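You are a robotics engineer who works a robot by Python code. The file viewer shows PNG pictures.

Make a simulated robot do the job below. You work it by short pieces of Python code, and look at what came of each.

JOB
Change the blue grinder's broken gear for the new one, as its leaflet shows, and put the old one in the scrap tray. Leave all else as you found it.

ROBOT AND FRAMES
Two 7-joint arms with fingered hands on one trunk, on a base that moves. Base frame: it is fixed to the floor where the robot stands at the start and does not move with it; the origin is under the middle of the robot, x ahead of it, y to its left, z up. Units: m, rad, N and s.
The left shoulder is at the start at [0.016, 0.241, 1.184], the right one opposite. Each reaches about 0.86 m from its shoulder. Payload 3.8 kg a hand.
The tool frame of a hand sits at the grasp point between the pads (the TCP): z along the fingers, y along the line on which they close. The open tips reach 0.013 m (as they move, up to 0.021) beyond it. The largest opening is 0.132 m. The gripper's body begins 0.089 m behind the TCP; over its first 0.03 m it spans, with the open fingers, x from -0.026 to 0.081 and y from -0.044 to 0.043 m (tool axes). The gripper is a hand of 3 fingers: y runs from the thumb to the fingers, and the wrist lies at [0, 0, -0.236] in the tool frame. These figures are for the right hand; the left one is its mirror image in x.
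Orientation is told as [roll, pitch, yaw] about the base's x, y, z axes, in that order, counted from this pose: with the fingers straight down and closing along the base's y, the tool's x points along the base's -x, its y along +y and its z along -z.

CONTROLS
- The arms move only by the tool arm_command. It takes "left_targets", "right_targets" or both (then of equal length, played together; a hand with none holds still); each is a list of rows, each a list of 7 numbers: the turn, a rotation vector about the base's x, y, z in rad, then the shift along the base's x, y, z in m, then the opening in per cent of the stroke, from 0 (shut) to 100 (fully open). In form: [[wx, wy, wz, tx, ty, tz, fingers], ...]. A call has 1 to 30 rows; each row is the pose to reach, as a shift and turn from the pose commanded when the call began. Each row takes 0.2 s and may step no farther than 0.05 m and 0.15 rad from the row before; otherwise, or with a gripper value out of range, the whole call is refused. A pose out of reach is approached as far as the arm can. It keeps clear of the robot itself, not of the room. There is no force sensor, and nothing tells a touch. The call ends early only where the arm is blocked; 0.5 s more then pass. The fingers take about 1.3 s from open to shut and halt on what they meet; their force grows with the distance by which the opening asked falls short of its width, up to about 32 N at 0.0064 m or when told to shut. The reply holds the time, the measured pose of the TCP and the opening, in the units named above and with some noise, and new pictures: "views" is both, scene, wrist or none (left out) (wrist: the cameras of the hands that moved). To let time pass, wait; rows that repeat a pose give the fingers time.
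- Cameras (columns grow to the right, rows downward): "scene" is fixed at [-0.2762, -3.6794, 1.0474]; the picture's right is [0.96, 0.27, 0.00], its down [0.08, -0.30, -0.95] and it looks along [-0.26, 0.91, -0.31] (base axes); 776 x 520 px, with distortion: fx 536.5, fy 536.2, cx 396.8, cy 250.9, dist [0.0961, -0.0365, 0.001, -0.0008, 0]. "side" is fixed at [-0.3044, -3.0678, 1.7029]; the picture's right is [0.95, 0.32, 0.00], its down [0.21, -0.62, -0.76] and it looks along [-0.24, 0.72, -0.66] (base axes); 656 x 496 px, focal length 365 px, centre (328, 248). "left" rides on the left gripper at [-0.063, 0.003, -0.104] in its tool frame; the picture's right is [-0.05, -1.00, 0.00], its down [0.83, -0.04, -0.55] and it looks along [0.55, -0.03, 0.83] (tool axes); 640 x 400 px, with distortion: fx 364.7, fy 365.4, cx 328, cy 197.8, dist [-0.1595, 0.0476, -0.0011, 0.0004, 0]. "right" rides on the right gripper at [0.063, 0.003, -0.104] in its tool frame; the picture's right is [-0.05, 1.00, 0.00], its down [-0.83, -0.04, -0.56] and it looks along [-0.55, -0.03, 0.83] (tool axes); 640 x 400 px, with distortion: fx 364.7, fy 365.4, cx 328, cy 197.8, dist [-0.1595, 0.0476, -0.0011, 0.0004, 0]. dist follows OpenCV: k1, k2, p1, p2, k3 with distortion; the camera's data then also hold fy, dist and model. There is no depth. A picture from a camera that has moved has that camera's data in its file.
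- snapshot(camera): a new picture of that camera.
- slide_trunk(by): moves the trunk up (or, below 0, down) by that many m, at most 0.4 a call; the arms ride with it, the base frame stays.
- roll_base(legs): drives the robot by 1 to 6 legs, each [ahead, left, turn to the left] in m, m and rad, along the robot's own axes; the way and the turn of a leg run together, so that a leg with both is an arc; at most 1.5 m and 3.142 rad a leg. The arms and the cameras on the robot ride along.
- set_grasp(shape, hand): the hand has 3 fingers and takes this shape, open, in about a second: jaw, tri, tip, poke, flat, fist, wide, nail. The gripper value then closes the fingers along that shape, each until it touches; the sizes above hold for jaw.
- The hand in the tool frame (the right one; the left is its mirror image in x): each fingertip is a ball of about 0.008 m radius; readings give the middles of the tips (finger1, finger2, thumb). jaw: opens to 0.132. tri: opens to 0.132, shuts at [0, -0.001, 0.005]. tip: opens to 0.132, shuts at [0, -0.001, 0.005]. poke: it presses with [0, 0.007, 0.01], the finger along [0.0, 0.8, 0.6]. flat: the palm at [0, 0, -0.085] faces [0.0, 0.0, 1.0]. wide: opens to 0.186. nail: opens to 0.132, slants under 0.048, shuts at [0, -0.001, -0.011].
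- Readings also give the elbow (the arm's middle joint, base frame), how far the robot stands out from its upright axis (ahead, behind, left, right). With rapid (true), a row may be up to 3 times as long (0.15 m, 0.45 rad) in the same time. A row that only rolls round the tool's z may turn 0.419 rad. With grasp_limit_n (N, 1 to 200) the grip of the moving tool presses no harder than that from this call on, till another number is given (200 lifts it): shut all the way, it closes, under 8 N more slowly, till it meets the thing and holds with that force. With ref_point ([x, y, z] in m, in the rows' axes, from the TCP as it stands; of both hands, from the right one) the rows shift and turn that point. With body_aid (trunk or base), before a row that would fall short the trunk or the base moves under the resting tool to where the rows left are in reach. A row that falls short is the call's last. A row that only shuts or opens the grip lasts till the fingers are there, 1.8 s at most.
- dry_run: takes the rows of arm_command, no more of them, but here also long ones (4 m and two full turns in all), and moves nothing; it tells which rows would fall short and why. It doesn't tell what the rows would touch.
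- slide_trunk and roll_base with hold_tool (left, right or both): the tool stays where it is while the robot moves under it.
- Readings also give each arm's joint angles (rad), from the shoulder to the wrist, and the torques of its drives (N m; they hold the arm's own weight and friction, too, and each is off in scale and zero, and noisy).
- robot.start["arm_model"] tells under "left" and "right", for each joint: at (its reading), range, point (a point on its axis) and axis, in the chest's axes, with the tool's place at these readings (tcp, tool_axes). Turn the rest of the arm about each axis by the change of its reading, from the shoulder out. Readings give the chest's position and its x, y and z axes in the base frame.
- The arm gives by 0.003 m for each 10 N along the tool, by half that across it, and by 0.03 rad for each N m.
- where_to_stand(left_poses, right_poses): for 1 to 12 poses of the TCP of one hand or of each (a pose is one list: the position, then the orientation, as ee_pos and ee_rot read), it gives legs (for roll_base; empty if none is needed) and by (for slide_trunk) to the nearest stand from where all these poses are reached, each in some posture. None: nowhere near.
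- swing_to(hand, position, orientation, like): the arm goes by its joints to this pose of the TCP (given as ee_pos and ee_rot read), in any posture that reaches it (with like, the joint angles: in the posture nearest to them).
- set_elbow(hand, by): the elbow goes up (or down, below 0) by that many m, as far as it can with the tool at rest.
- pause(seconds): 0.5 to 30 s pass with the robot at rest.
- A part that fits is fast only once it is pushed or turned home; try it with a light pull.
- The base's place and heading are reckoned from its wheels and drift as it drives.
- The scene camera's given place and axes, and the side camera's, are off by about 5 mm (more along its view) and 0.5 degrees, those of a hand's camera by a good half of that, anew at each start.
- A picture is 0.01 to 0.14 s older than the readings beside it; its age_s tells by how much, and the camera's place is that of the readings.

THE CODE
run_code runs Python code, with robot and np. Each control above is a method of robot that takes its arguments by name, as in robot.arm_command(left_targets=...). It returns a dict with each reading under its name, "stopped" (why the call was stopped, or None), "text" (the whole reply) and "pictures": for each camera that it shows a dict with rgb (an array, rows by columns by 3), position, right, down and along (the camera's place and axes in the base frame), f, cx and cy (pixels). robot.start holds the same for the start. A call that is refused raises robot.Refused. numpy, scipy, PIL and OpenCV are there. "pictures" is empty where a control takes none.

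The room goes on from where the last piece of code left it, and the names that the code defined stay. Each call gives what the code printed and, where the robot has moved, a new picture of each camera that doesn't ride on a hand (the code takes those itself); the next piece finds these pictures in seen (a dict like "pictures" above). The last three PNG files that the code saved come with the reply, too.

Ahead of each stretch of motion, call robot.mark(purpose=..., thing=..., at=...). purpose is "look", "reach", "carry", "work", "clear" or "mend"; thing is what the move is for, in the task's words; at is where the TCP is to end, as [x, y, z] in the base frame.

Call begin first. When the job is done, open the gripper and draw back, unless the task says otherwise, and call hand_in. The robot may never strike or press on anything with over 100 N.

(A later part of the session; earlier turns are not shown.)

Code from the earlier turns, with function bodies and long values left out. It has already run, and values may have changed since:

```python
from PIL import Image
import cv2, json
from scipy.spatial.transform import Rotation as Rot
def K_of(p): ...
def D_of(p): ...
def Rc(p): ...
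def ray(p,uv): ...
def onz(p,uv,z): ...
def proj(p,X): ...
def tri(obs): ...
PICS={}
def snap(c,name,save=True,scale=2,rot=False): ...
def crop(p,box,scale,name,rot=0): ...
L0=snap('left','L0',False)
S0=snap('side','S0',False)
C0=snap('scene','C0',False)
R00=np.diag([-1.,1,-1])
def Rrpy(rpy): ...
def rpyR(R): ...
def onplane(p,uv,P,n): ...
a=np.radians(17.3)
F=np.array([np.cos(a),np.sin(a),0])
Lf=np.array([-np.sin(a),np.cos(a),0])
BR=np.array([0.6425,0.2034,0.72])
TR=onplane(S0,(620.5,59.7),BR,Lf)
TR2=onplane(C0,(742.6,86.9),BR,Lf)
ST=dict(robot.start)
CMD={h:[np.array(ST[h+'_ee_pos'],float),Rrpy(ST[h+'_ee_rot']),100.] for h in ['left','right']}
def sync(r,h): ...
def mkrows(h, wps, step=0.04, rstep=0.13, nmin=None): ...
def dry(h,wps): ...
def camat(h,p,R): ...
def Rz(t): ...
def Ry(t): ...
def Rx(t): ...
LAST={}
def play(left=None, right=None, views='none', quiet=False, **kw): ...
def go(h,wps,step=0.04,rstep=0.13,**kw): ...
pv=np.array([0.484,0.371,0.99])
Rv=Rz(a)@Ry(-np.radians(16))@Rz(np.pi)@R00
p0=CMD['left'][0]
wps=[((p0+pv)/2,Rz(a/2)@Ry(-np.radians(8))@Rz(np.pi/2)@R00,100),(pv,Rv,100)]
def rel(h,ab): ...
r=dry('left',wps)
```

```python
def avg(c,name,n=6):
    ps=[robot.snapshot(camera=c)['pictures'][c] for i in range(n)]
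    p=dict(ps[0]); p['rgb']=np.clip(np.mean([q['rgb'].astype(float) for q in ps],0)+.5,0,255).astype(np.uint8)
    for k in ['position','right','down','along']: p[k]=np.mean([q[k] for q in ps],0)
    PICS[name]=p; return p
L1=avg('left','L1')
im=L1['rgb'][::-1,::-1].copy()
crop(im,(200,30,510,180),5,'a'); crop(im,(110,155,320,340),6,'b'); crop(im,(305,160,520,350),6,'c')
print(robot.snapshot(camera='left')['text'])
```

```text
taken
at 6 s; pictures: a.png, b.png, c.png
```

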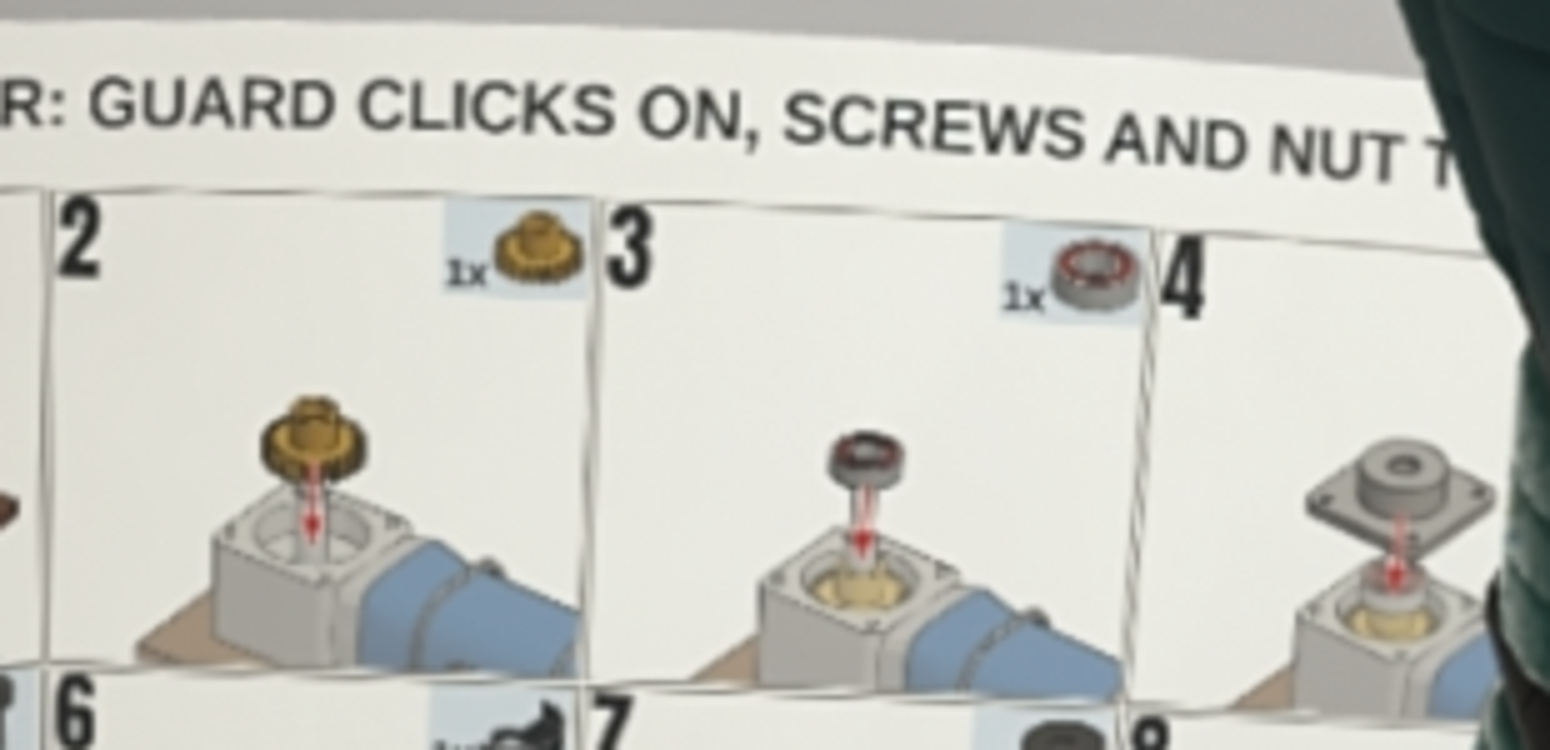

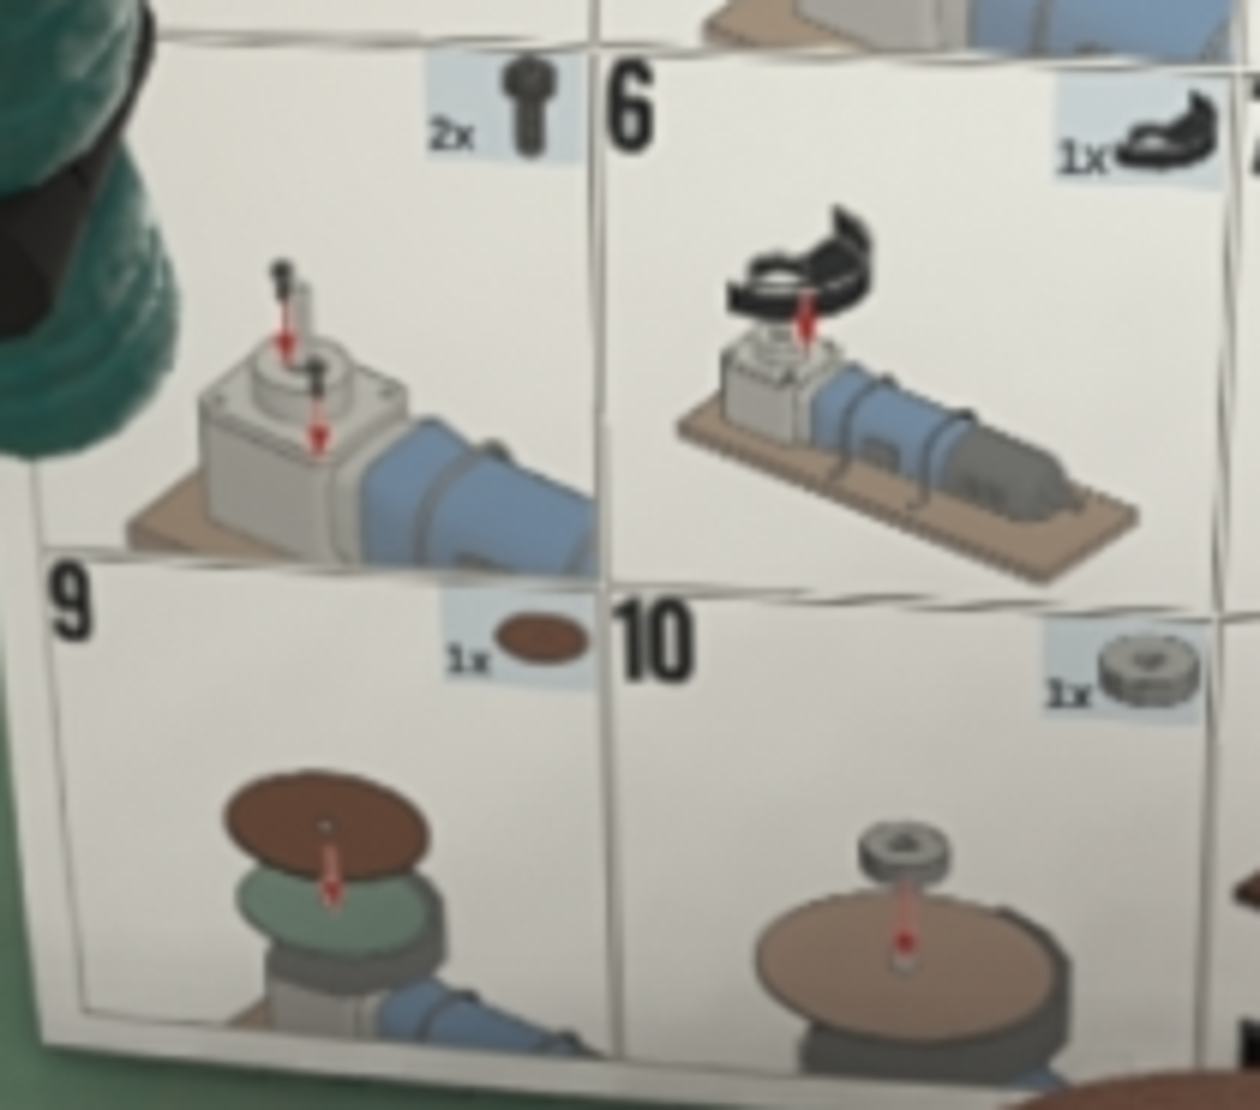

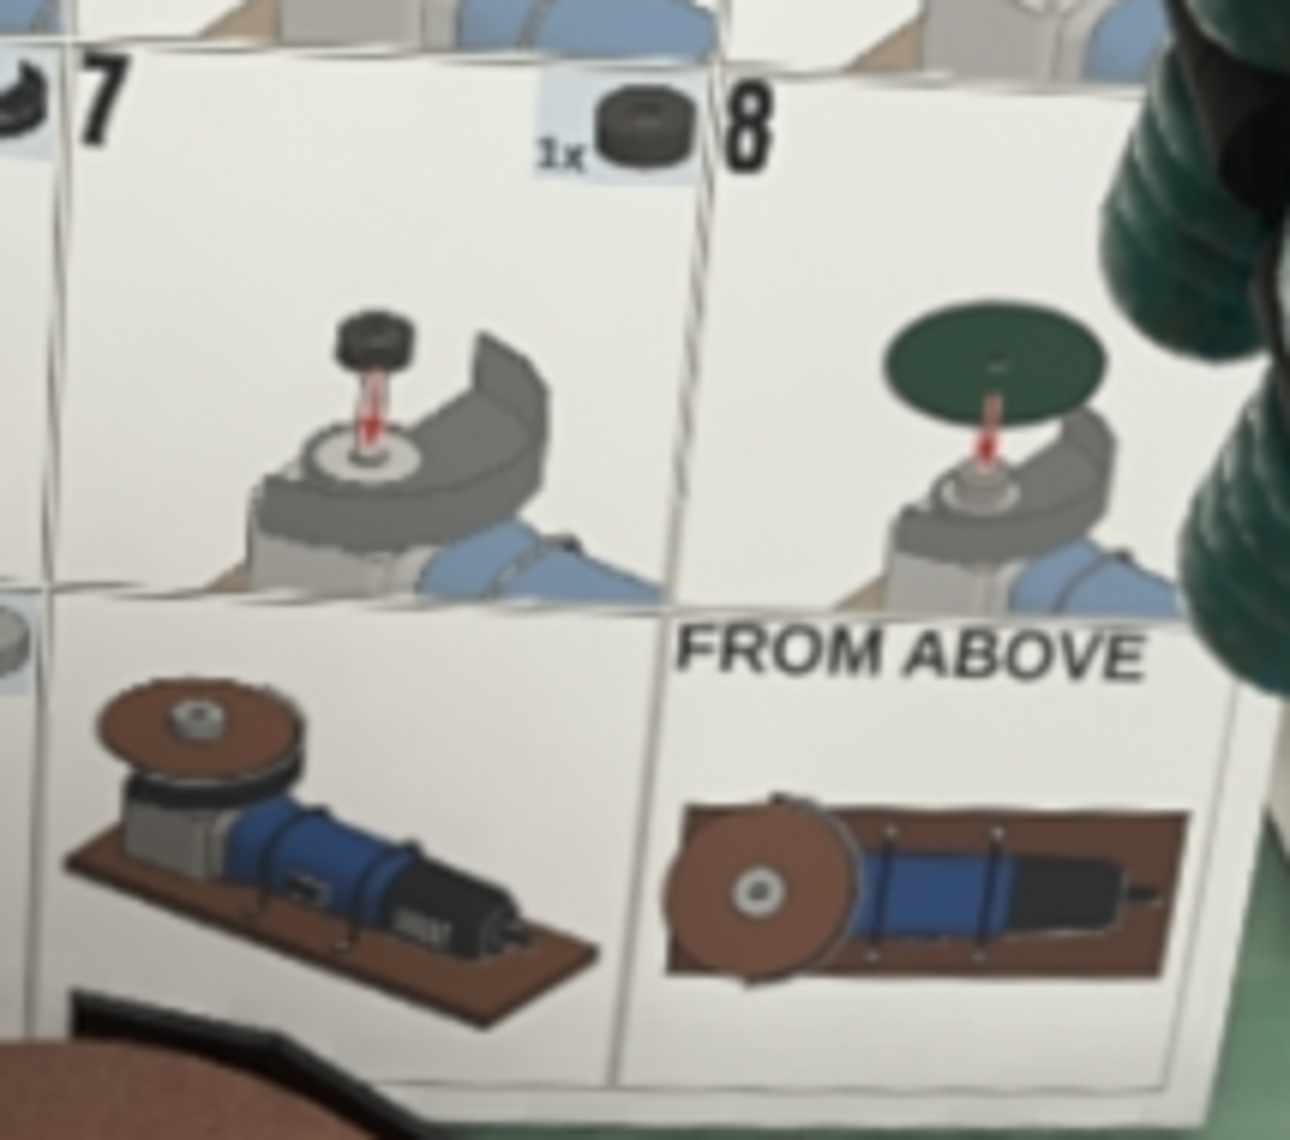

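```python
S1=avg('side','S1',10); C1=avg('scene','C1',10)
crop(S1,(516,50,606,120),14,'a')
crop(C1,(626,80,776,170),9,'b')
crop(S1,(0,230,656,496),2.4,'c')
```

```text
at 6 s; pictures: a.png, b.png, c.png
```

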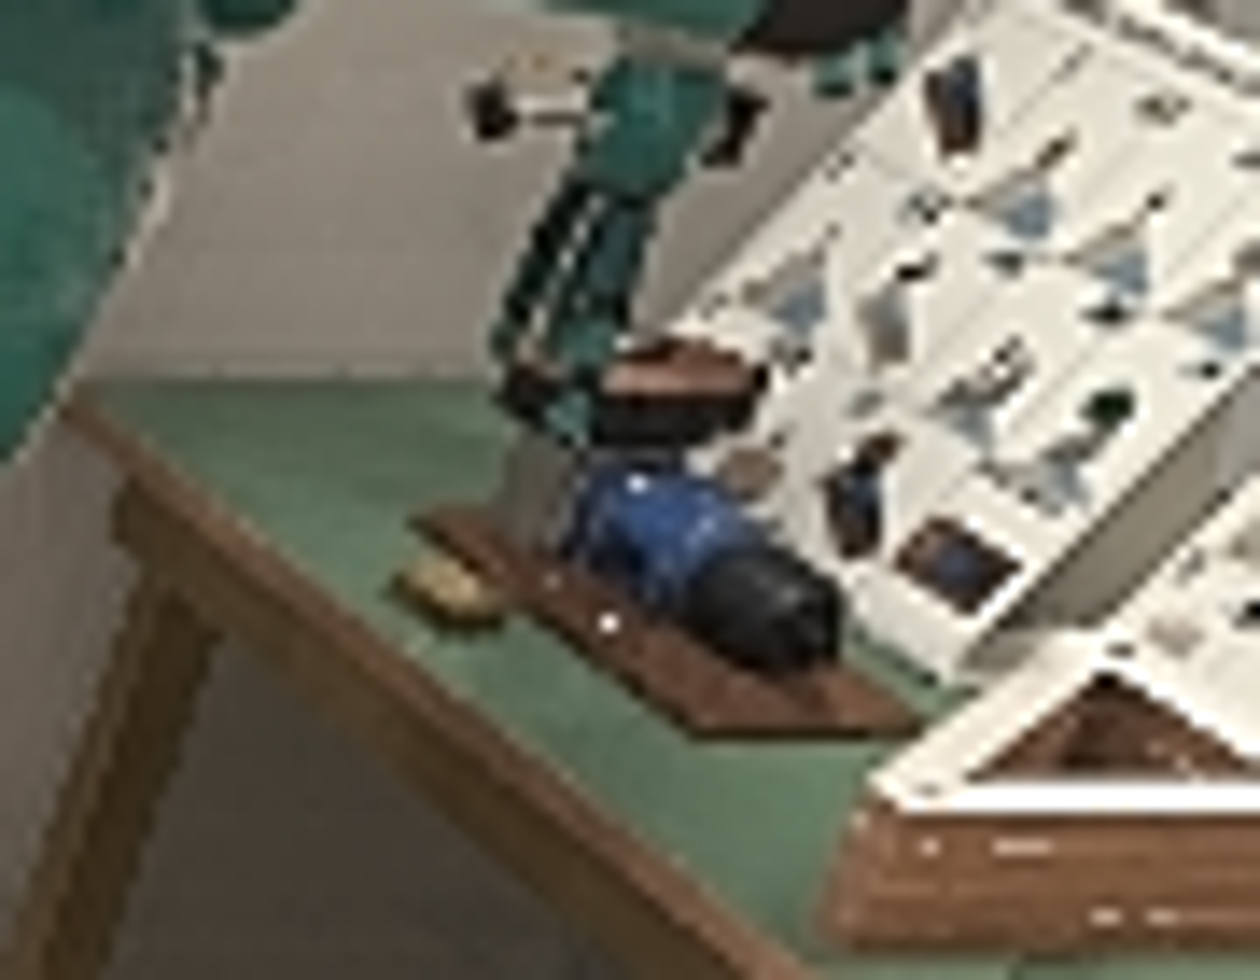

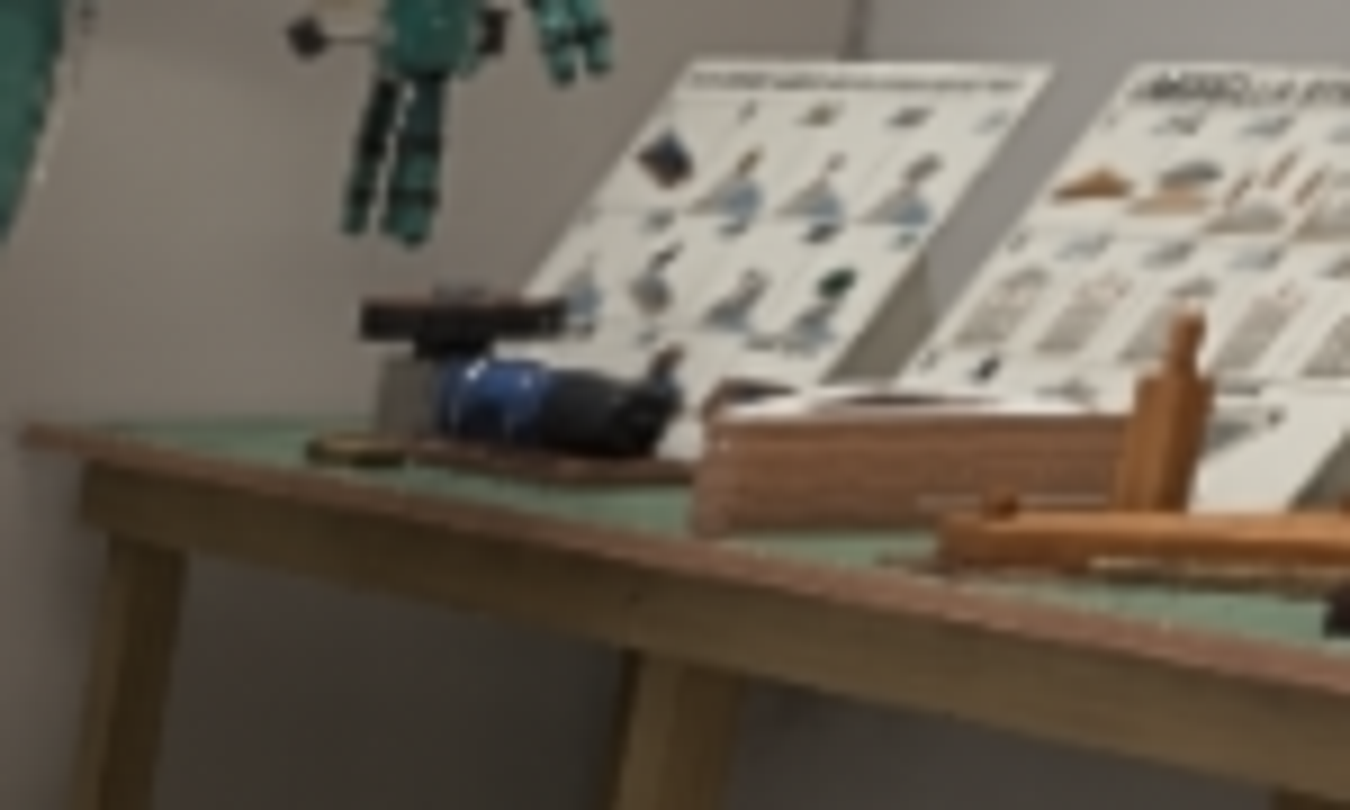

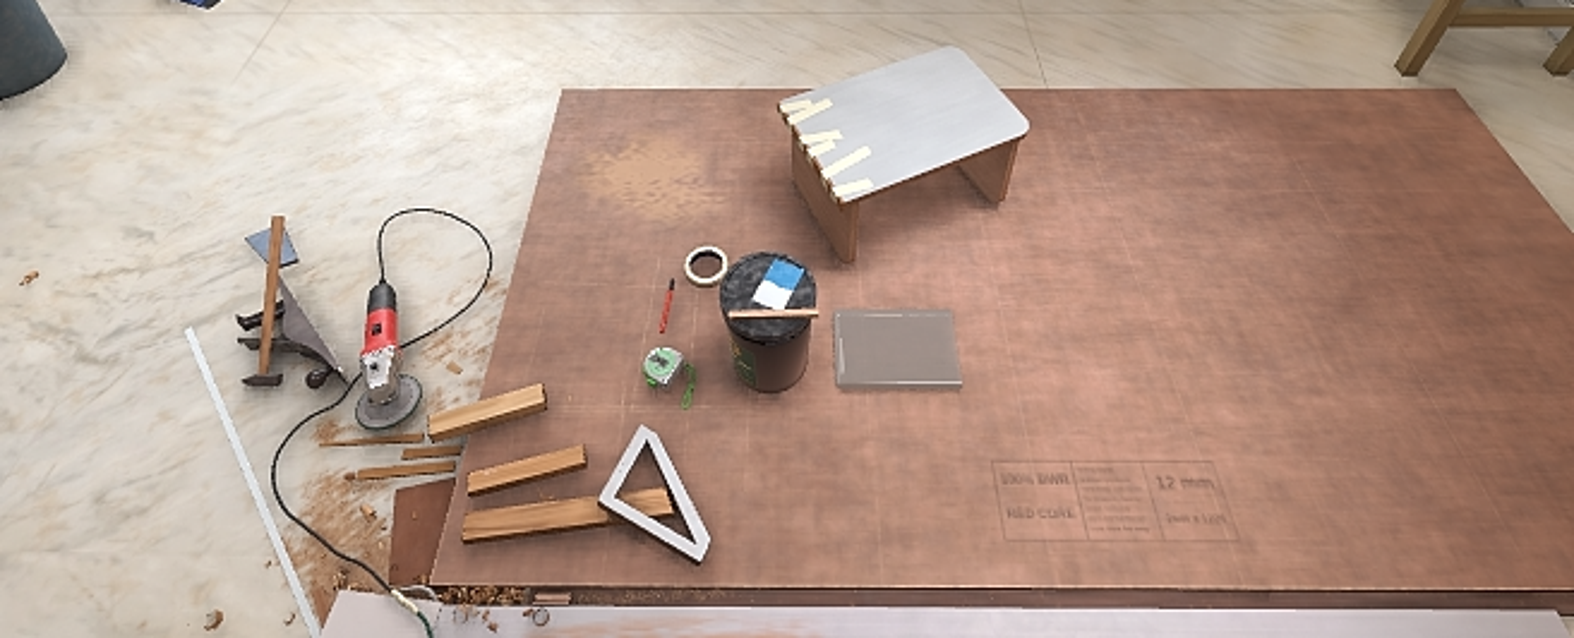

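```python
crop(C1,(430,365,560,440),9,'a')
crop(C1,(50,80,260,150),7,'b')
crop(C1,(260,80,470,150),7,'c')
R1=avg('right','R1')
```

```text
at 6 s; pictures: a.png, b.png, c.png
```

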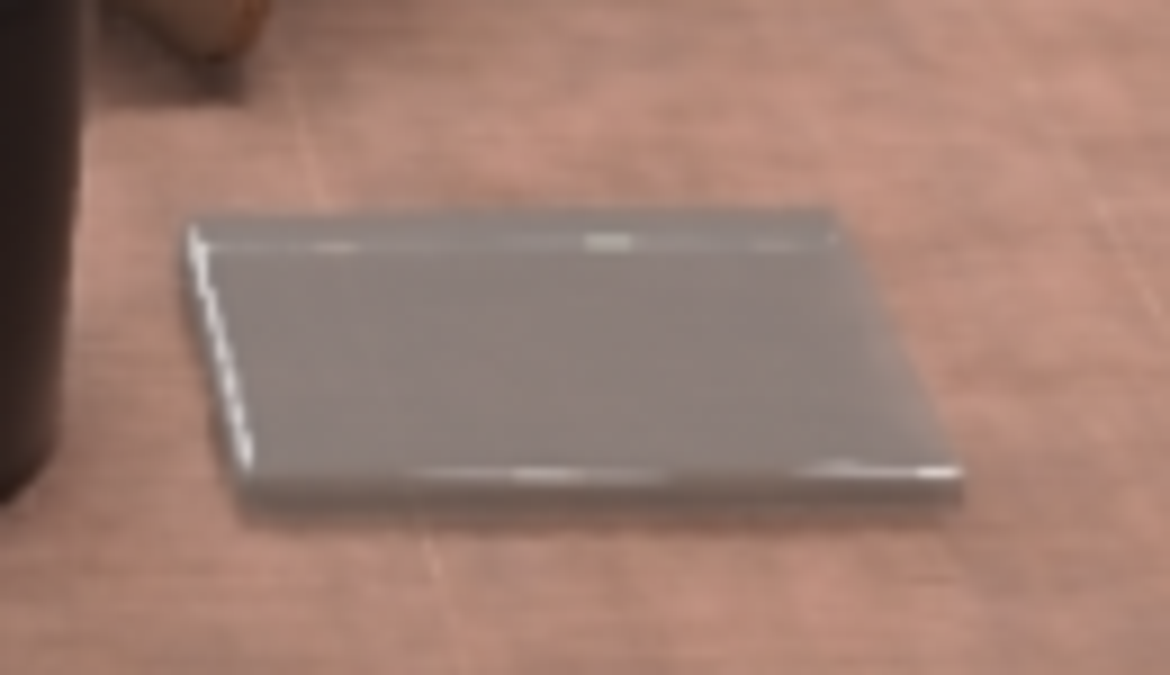

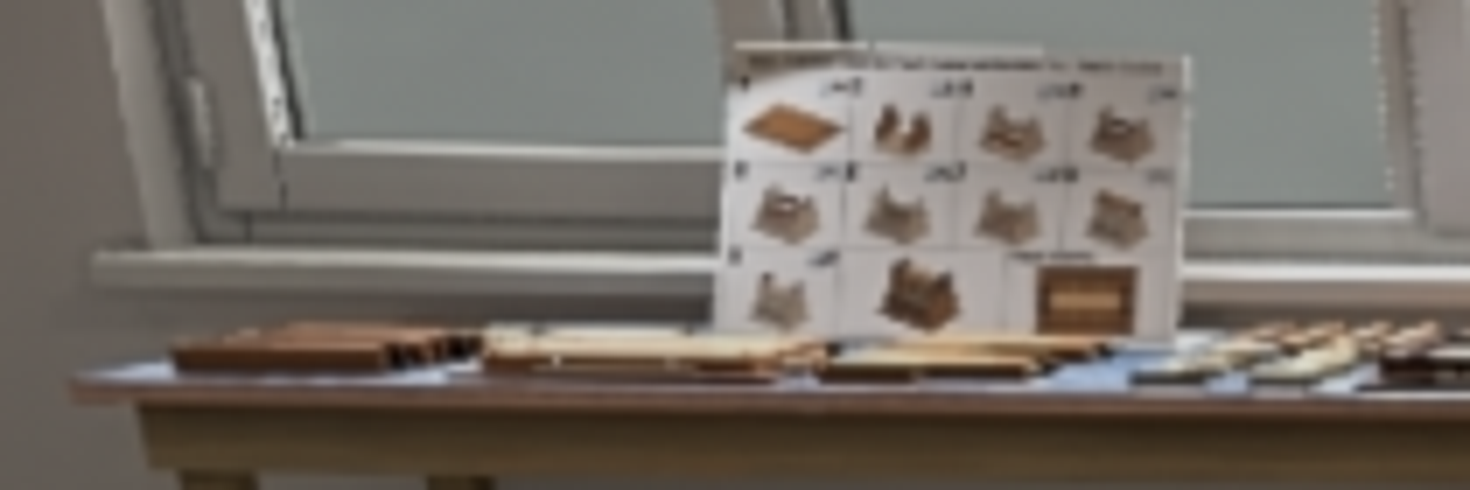

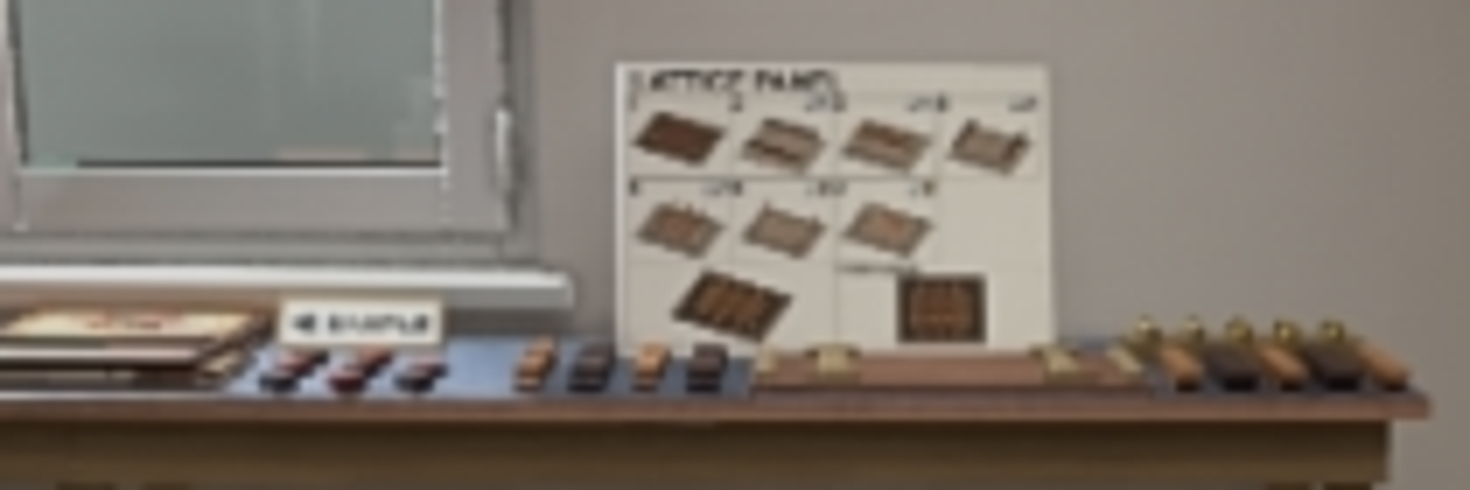

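```python
RD=Rz(a)@Rz(np.pi)@R00
pv=np.array([0.41,0.365,0.99])
robot.mark(purpose='look',thing="blue grinder's head and the bench round it",at=list(pv))
go('left',[(pv,RD,100,4)])
L2=avg('left','L2'); crop(L2['rgb'][::-1,::-1].copy(),(0,0,640,400),2.4,'a')
```

```text
left t 7.0 pos [0.4107 0.364  0.9917] rot [-0.002  0.001 -2.84 ] err mm [ 0.7 -1.   1.7] rerr [ 0.002 -0.    -0.   ] w 0.132 
  q [0.909, 1.358, -0.548, 1.885, -1.587, 1.782, 2.569] 
  tau [10.11, 11.14, 8.87, 0.16, 0.18, 0.11, -0.18]
at 7 s; pictures: scene, side, a.png
```

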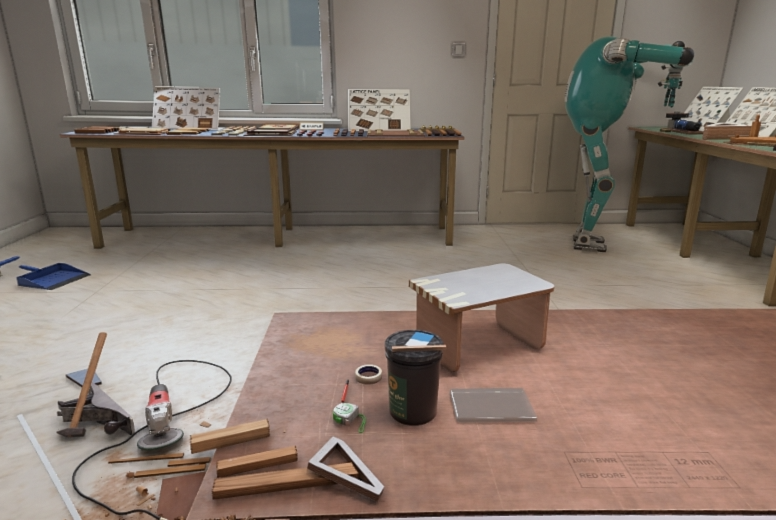

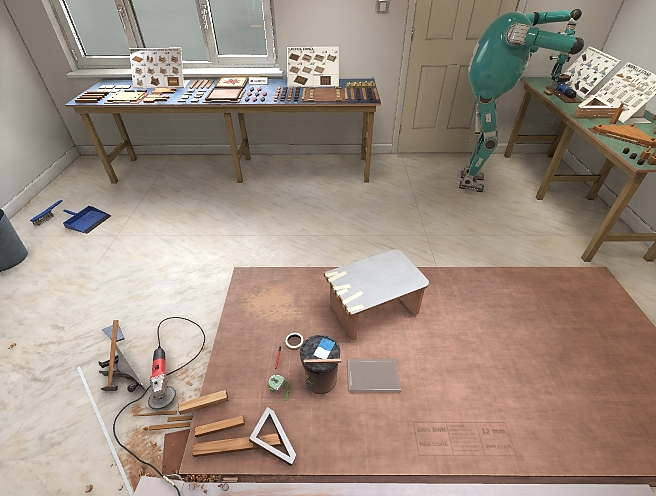

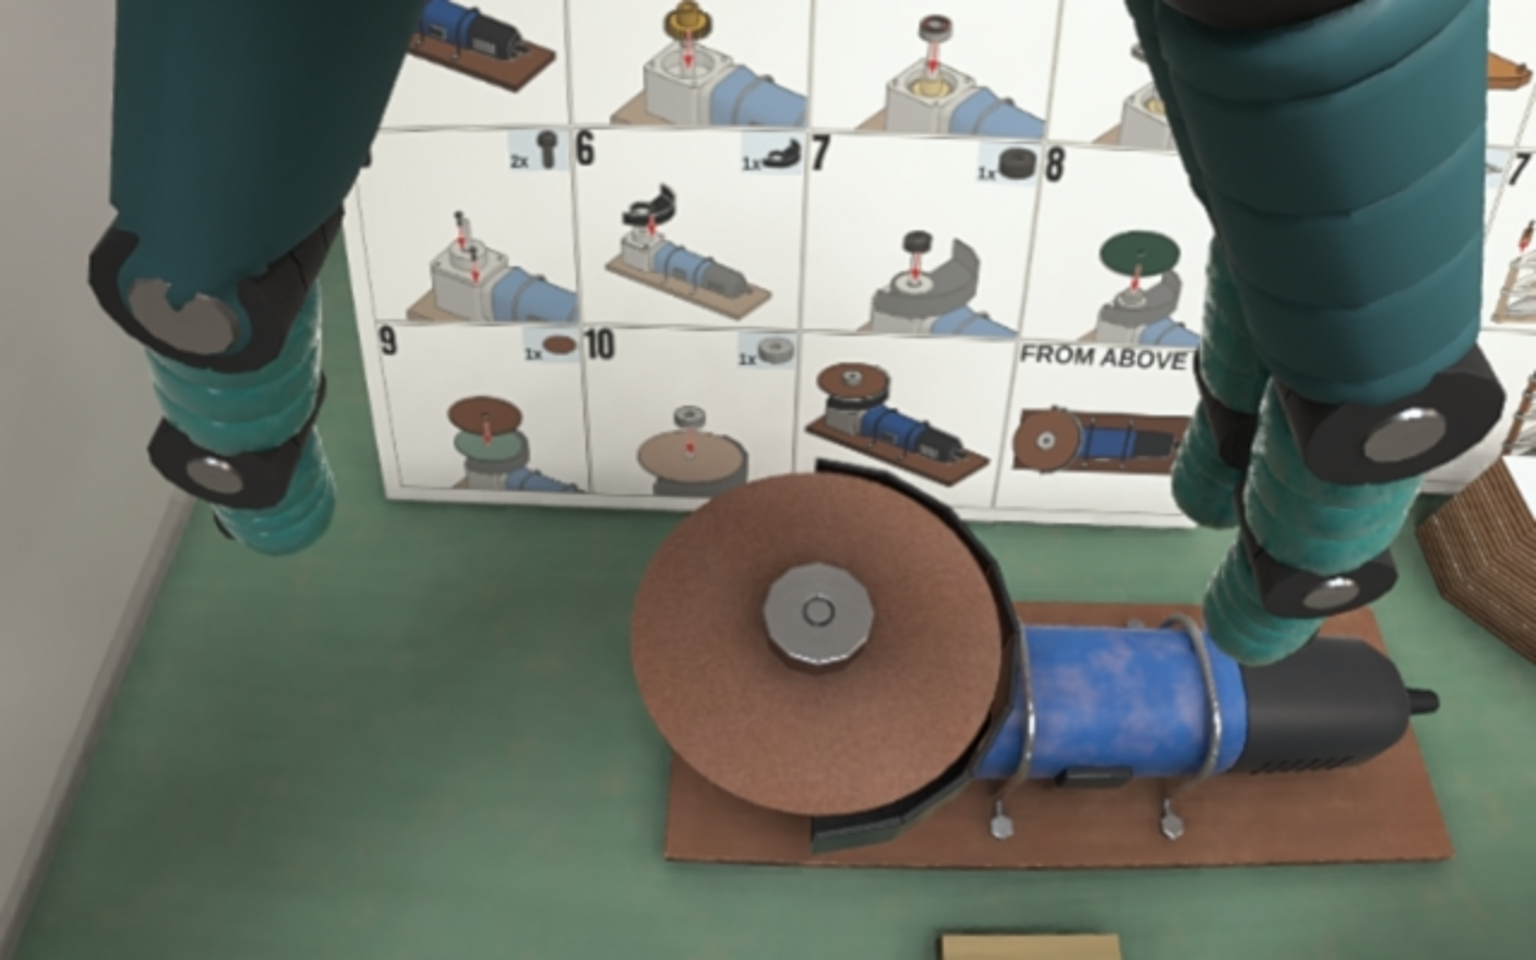

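```python
def cropg(p,box,scale,name,flip=False,grid=10,gamma=1.0,marks=None):
    # zoomed crop with pixel coordinates (of the raw picture) as ticks
    rgb=p['rgb'] if isinstance(p,dict) else p
    x0,y0,x1,y1=box; sub=rgb[y0:y1,x0:x1]
    if gamma!=1: sub=(255*(sub/255.)**gamma).astype(np.uint8)
    im=cv2.resize(sub,None,fx=scale,fy=scale,interpolation=cv2.INTER_CUBIC)
    H,W=im.shape[:2]
    if flip: im=im[::-1,::-1].copy()
    def T(u,v):
        X=(u-x0+.5)*scale-.5;Y=(v-y0+.5)*scale-.5
        return (W-1-X,H-1-Y) if flip else (X,Y)
    for u in range((x0//grid+1)*grid,x1,grid):
        X=int(round(T(u,y0)[0])); cv2.line(im,(X,0),(X,8),(255,255,0),1); cv2.putText(im,str(u),(X-12,20),0,0.4,(255,255,0),1)
        for v in range((y0//grid+1)*grid,y1,grid):
            Y=int(round(T(u,v)[1])); im[Y:Y+1,X-1:X+2]=(255,255,0); im[Y-1:Y+2,X:X+1]=(255,255,0)
    for v in range((y0//grid+1)*grid,y1,grid):
        Y=int(round(T(x0,v)[1])); cv2.line(im,(0,Y),(8,Y),(255,255,0),1); cv2.putText(im,str(v),(10,Y+4),0,0.4,(255,255,0),1)
    if marks is not None:
        cols=[(255,0,0),(0,255,255),(0,255,0),(255,0,255),(255,160,0),(80,120,255)]
        for k,m in enumerate(marks):
            for u,v in np.atleast_2d(m):
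                X,Y=T(u,v)
                if 0<=X<W and 0<=Y<H: cv2.circle(im,(int(round(X*4)),int(round(Y*4))),5,cols[k%6],-1,cv2.LINE_AA,2)
    Image.fromarray(im).save(name+'.png')
cropg(L2,(200,35,390,220),6,'a',flip=True)
cropg(L0,(370,0,640,125),5,'b')
cropg(L1,(220,0,430,85),6,'c',flip=True)
```

```text
at 7 s; pictures: a.png, b.png, c.png
```

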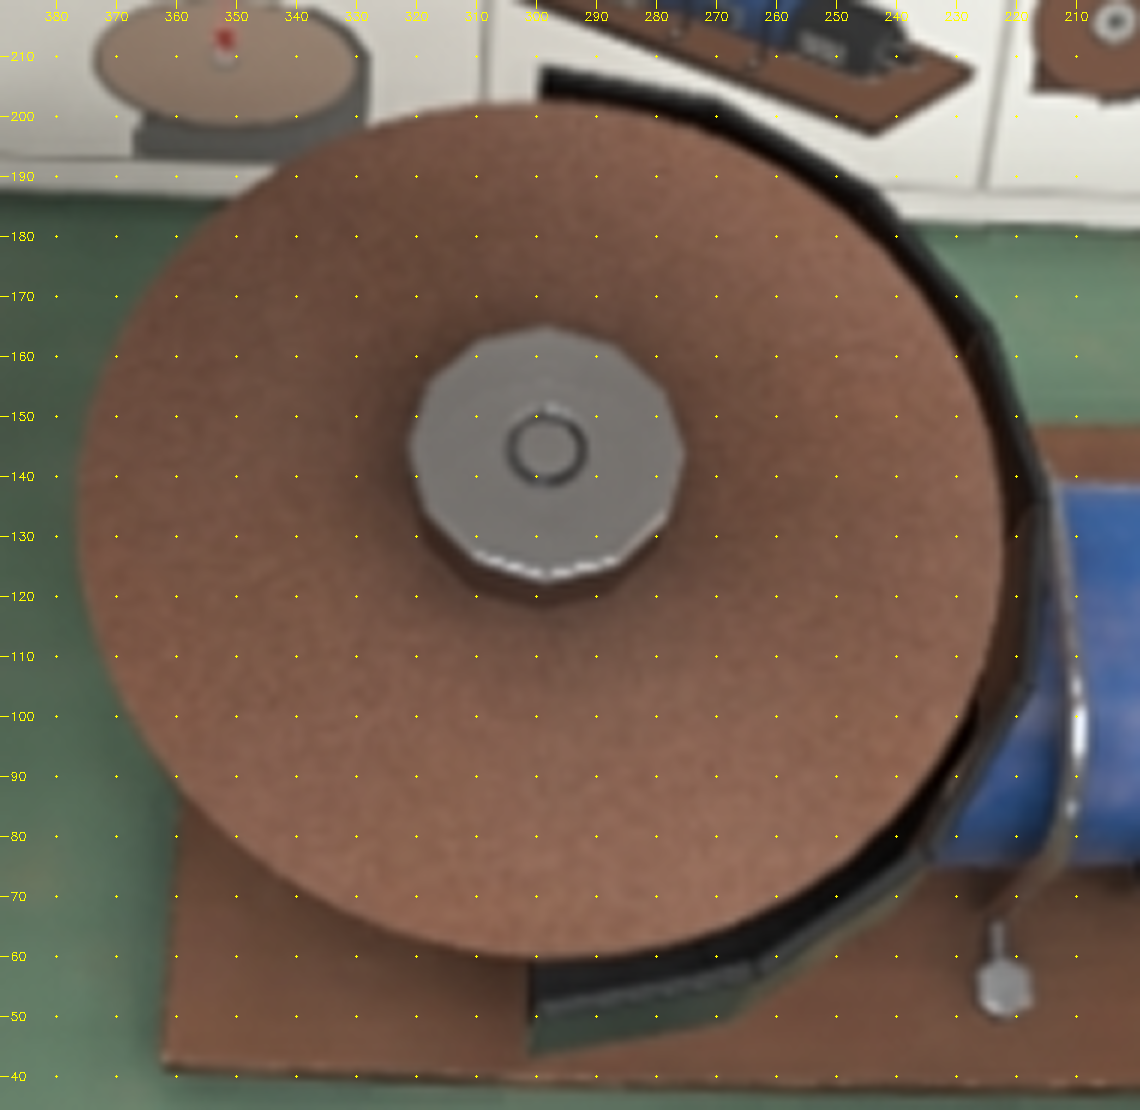

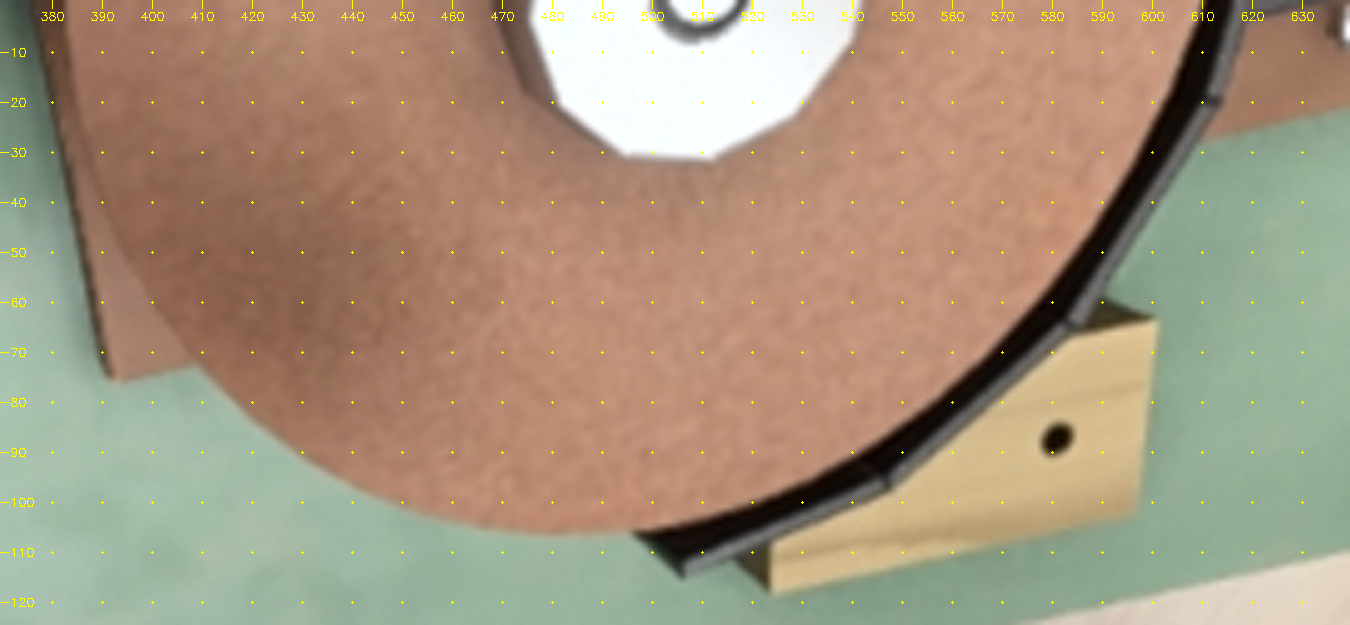

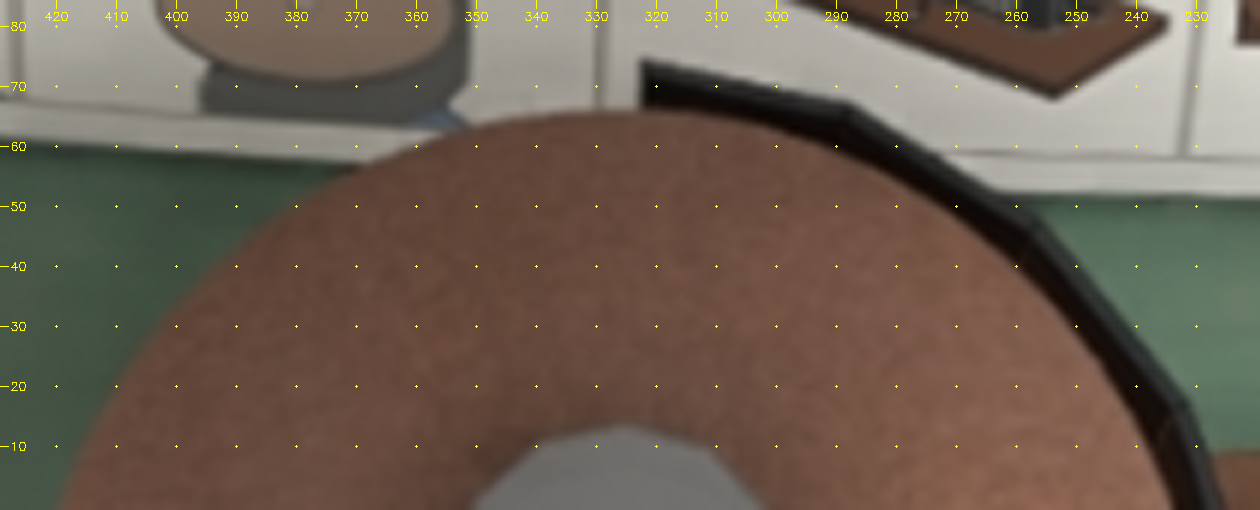

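```python
obs={'spindle':[(L2,(298.3,144.5)),(L0,(509.5,-2.5))],
'g1':[(L2,(301,51.5)),(L0,(506.5,113.5))],'g2':[(L2,(263,58)),(L0,(547,96))],'g3':[(L2,(234,77)),(L0,(584,64.5))],'g4':[(L2,(217.5,104.5)),(L0,(612.5,19.5))],
'g9':[(L2,(299,207.5)),(L1,(322.5,73.5))],'g8':[(L2,(269,202)),(L1,(288,66.5))],'g7':[(L2,(243,187)),(L1,(257,47))],'g6':[(L2,(225,164.5)),(L1,(232,16))],
'board':[(L2,(362.5,42)),(L0,(393,75.5))],'nutfar':[(L2,(298.5,165)),(L1,(325,13.5))],'nutnear':[(L2,(298,122.5)),(L0,(512,31.5))],
'leafBL':[(L2,(639.5-386/2.4,399.5-497/2.4)),(L1,(639.5-234/2,399.5-657/2))],
'blockR':[(L2,(639.5-1119/2.4,399.5-935/2.4)),(L0,(601,63.5))]}
for k,o in obs.items(): print(k,*tri(o))
```

```text
spindle [0.4674 0.3653 0.8437] [array([ 4.8, -3. ]), array([ 8. , -5.8])]
g1 [0.4045 0.3452 0.8332] [array([ 4.2, -2.1]), array([ 4.9, -3.1])]
g2 [0.4174 0.3215 0.8319] [array([ 4.9, -2.9]), array([ 6.4, -3.7])]
g3 [0.4376 0.3048 0.8315] [array([ 4.4, -3. ]), array([ 6.7, -3.8])]
g4 [0.4628 0.2972 0.8306] [array([ 3.9, -2.9]), array([ 7.3, -4.4])]
g9 [0.5565 0.3886 0.8011] [array([0.7, 0.4]), array([-0.7, -0.4])]
g8 [0.5601 0.359  0.8017] [array([0.9, 0.4]), array([-1. , -0.5])]
g7 [0.5512 0.3306 0.8026] [array([0.8, 0.2]), array([-0.9, -0.3])]
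g6 [0.5289 0.3085 0.8092] [array([-0.5, -0.1]), array([0.6, 0.1])]
board [0.3965 0.3975 0.7371] [array([ 3.3, -1.2]), array([ 3.3, -2.4])]
nutfar [0.4976 0.3705 0.8257] [array([0.3, 0.1]), array([-0.4, -0.2])]
nutnear [0.4514 0.3594 0.8425] [array([ 4.5, -2.6]), array([ 6.8, -4.6])]
leafBL [0.516  0.6121 0.713 ] [array([0.5, 0.5]), array([-0.5, -0.6])]
blockR [0.4248 0.2226 0.7416] [array([ 3.7, -2.5]), array([ 5. , -2.7])]
at 7 s; pictures: none, as the robot has not moved
```

```python
ps=[robot.snapshot(camera='left') for i in range(8)]
print(ps[0].keys())
print(np.array([list(q['pictures']['left']['position'])+list(q['pictures']['left']['right']) for q in ps]))
def RY(deg): return Rz(np.radians(deg))@R00
pv=np.array([0.475,0.37,0.97])
robot.mark(purpose='reach',thing="grinder's nut",at=[0.467,0.365,0.835])
go('left',[(pv,RY(107),100)],rstep=0.14)
L3=avg('left','L3'); crop(L3['rgb'][::-1,::-1].copy(),(0,0,640,400),2.4,'a')
```

```text
dict_keys(['stopped', 'text', 'taken', 'pictures'])
[[ 0.3508  0.3414  1.0969 -0.348   0.9375  0.003 ]
 [ 0.3508  0.3414  1.0969 -0.348   0.9375  0.003 ]
 [ 0.3508  0.3414  1.0969 -0.348   0.9375  0.003 ]
 [ 0.3508  0.3414  1.0969 -0.348   0.9375  0.003 ]
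 [ 0.3508  0.3414  1.0969 -0.348   0.9375  0.003 ]
 [ 0.3508  0.3414  1.0969 -0.348   0.9375  0.003 ]
 [ 0.3508  0.3414  1.0969 -0.348   0.9375  0.003 ]
 [ 0.3508  0.3414  1.0969 -0.348   0.9375  0.003 ]]
left t 9.8 pos [0.4738 0.3692 0.9697] rot [ 0.006 -0.005  1.868] err mm [-1.2 -0.8 -0.3] rerr [0.003 0.007 0.001] w 0.132 
  q [1.038, 1.22, -0.682, 1.606, -1.688, 1.763, 0.852] 
  tau [12.38, 10.11, 8.34, 0.99, -0.01, 0.07, -0.17]
at 10 s; pictures: scene, side, a.png
```

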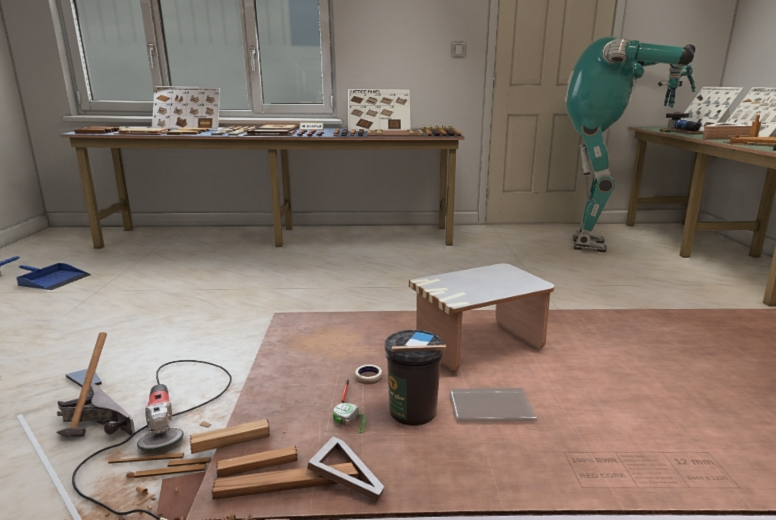

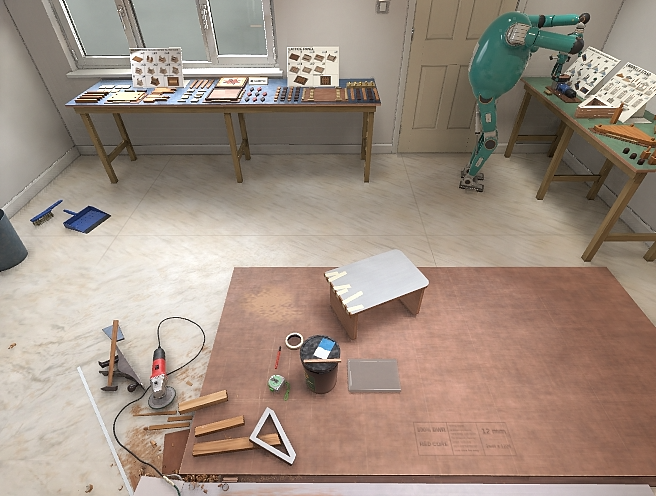

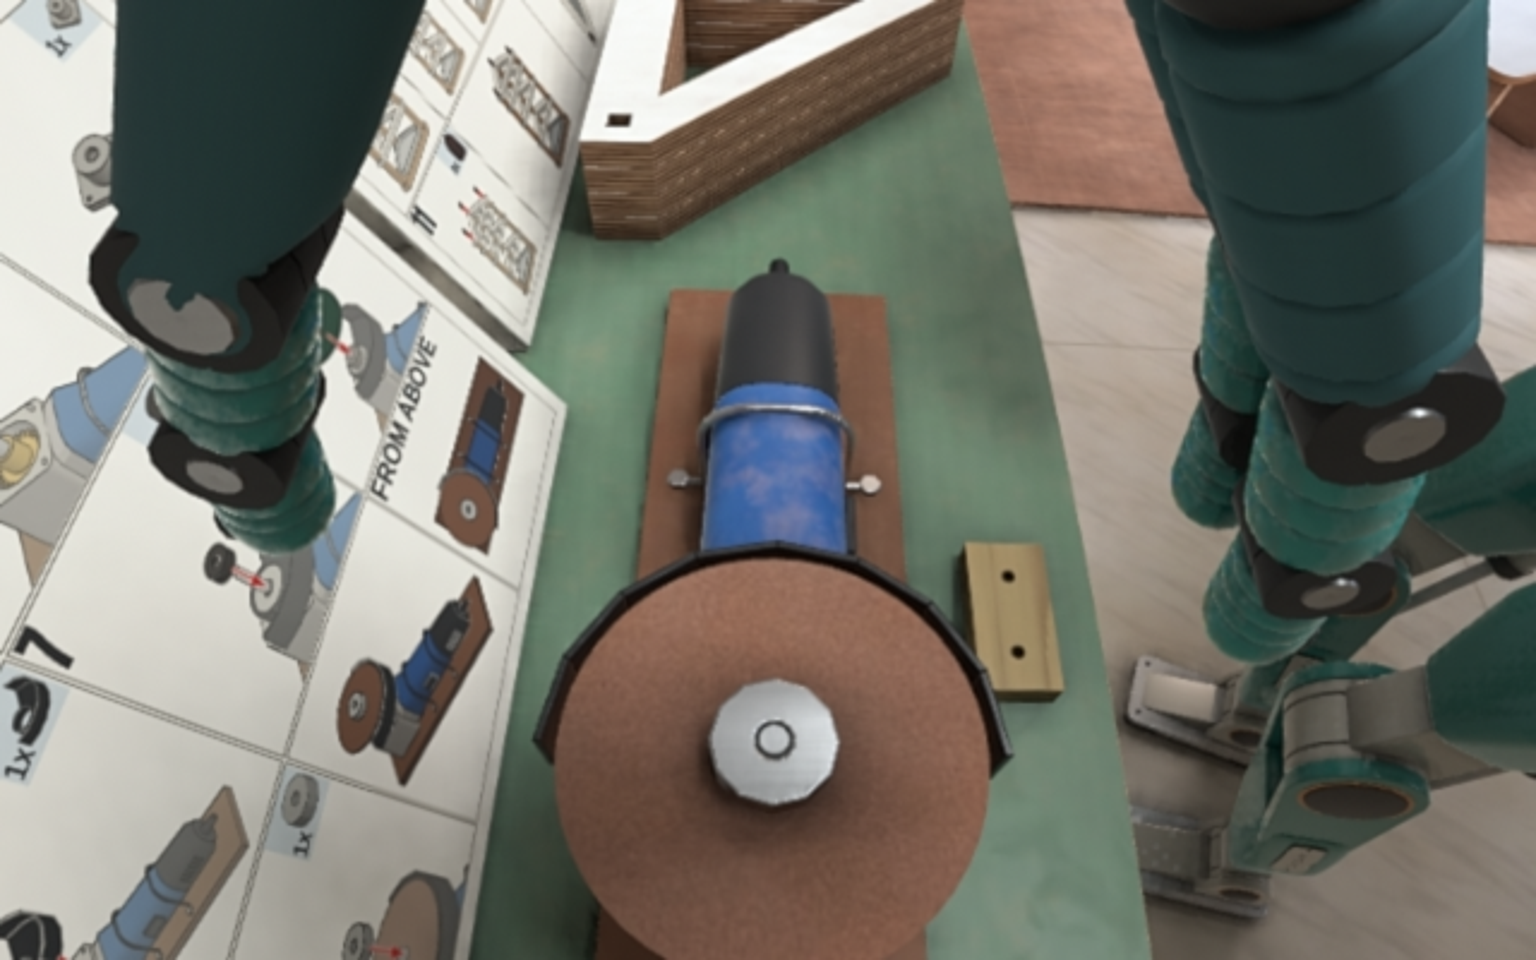

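```python
crop(S1,(0,0,330,270),4.5,'a',0)
crop(S1,(326,0,656,270),4.5,'b',0)
crop(C1,(0,240,560,520),2.8,'c',0)
```

```text
at 10 s; pictures: a.png, b.png, c.png
```

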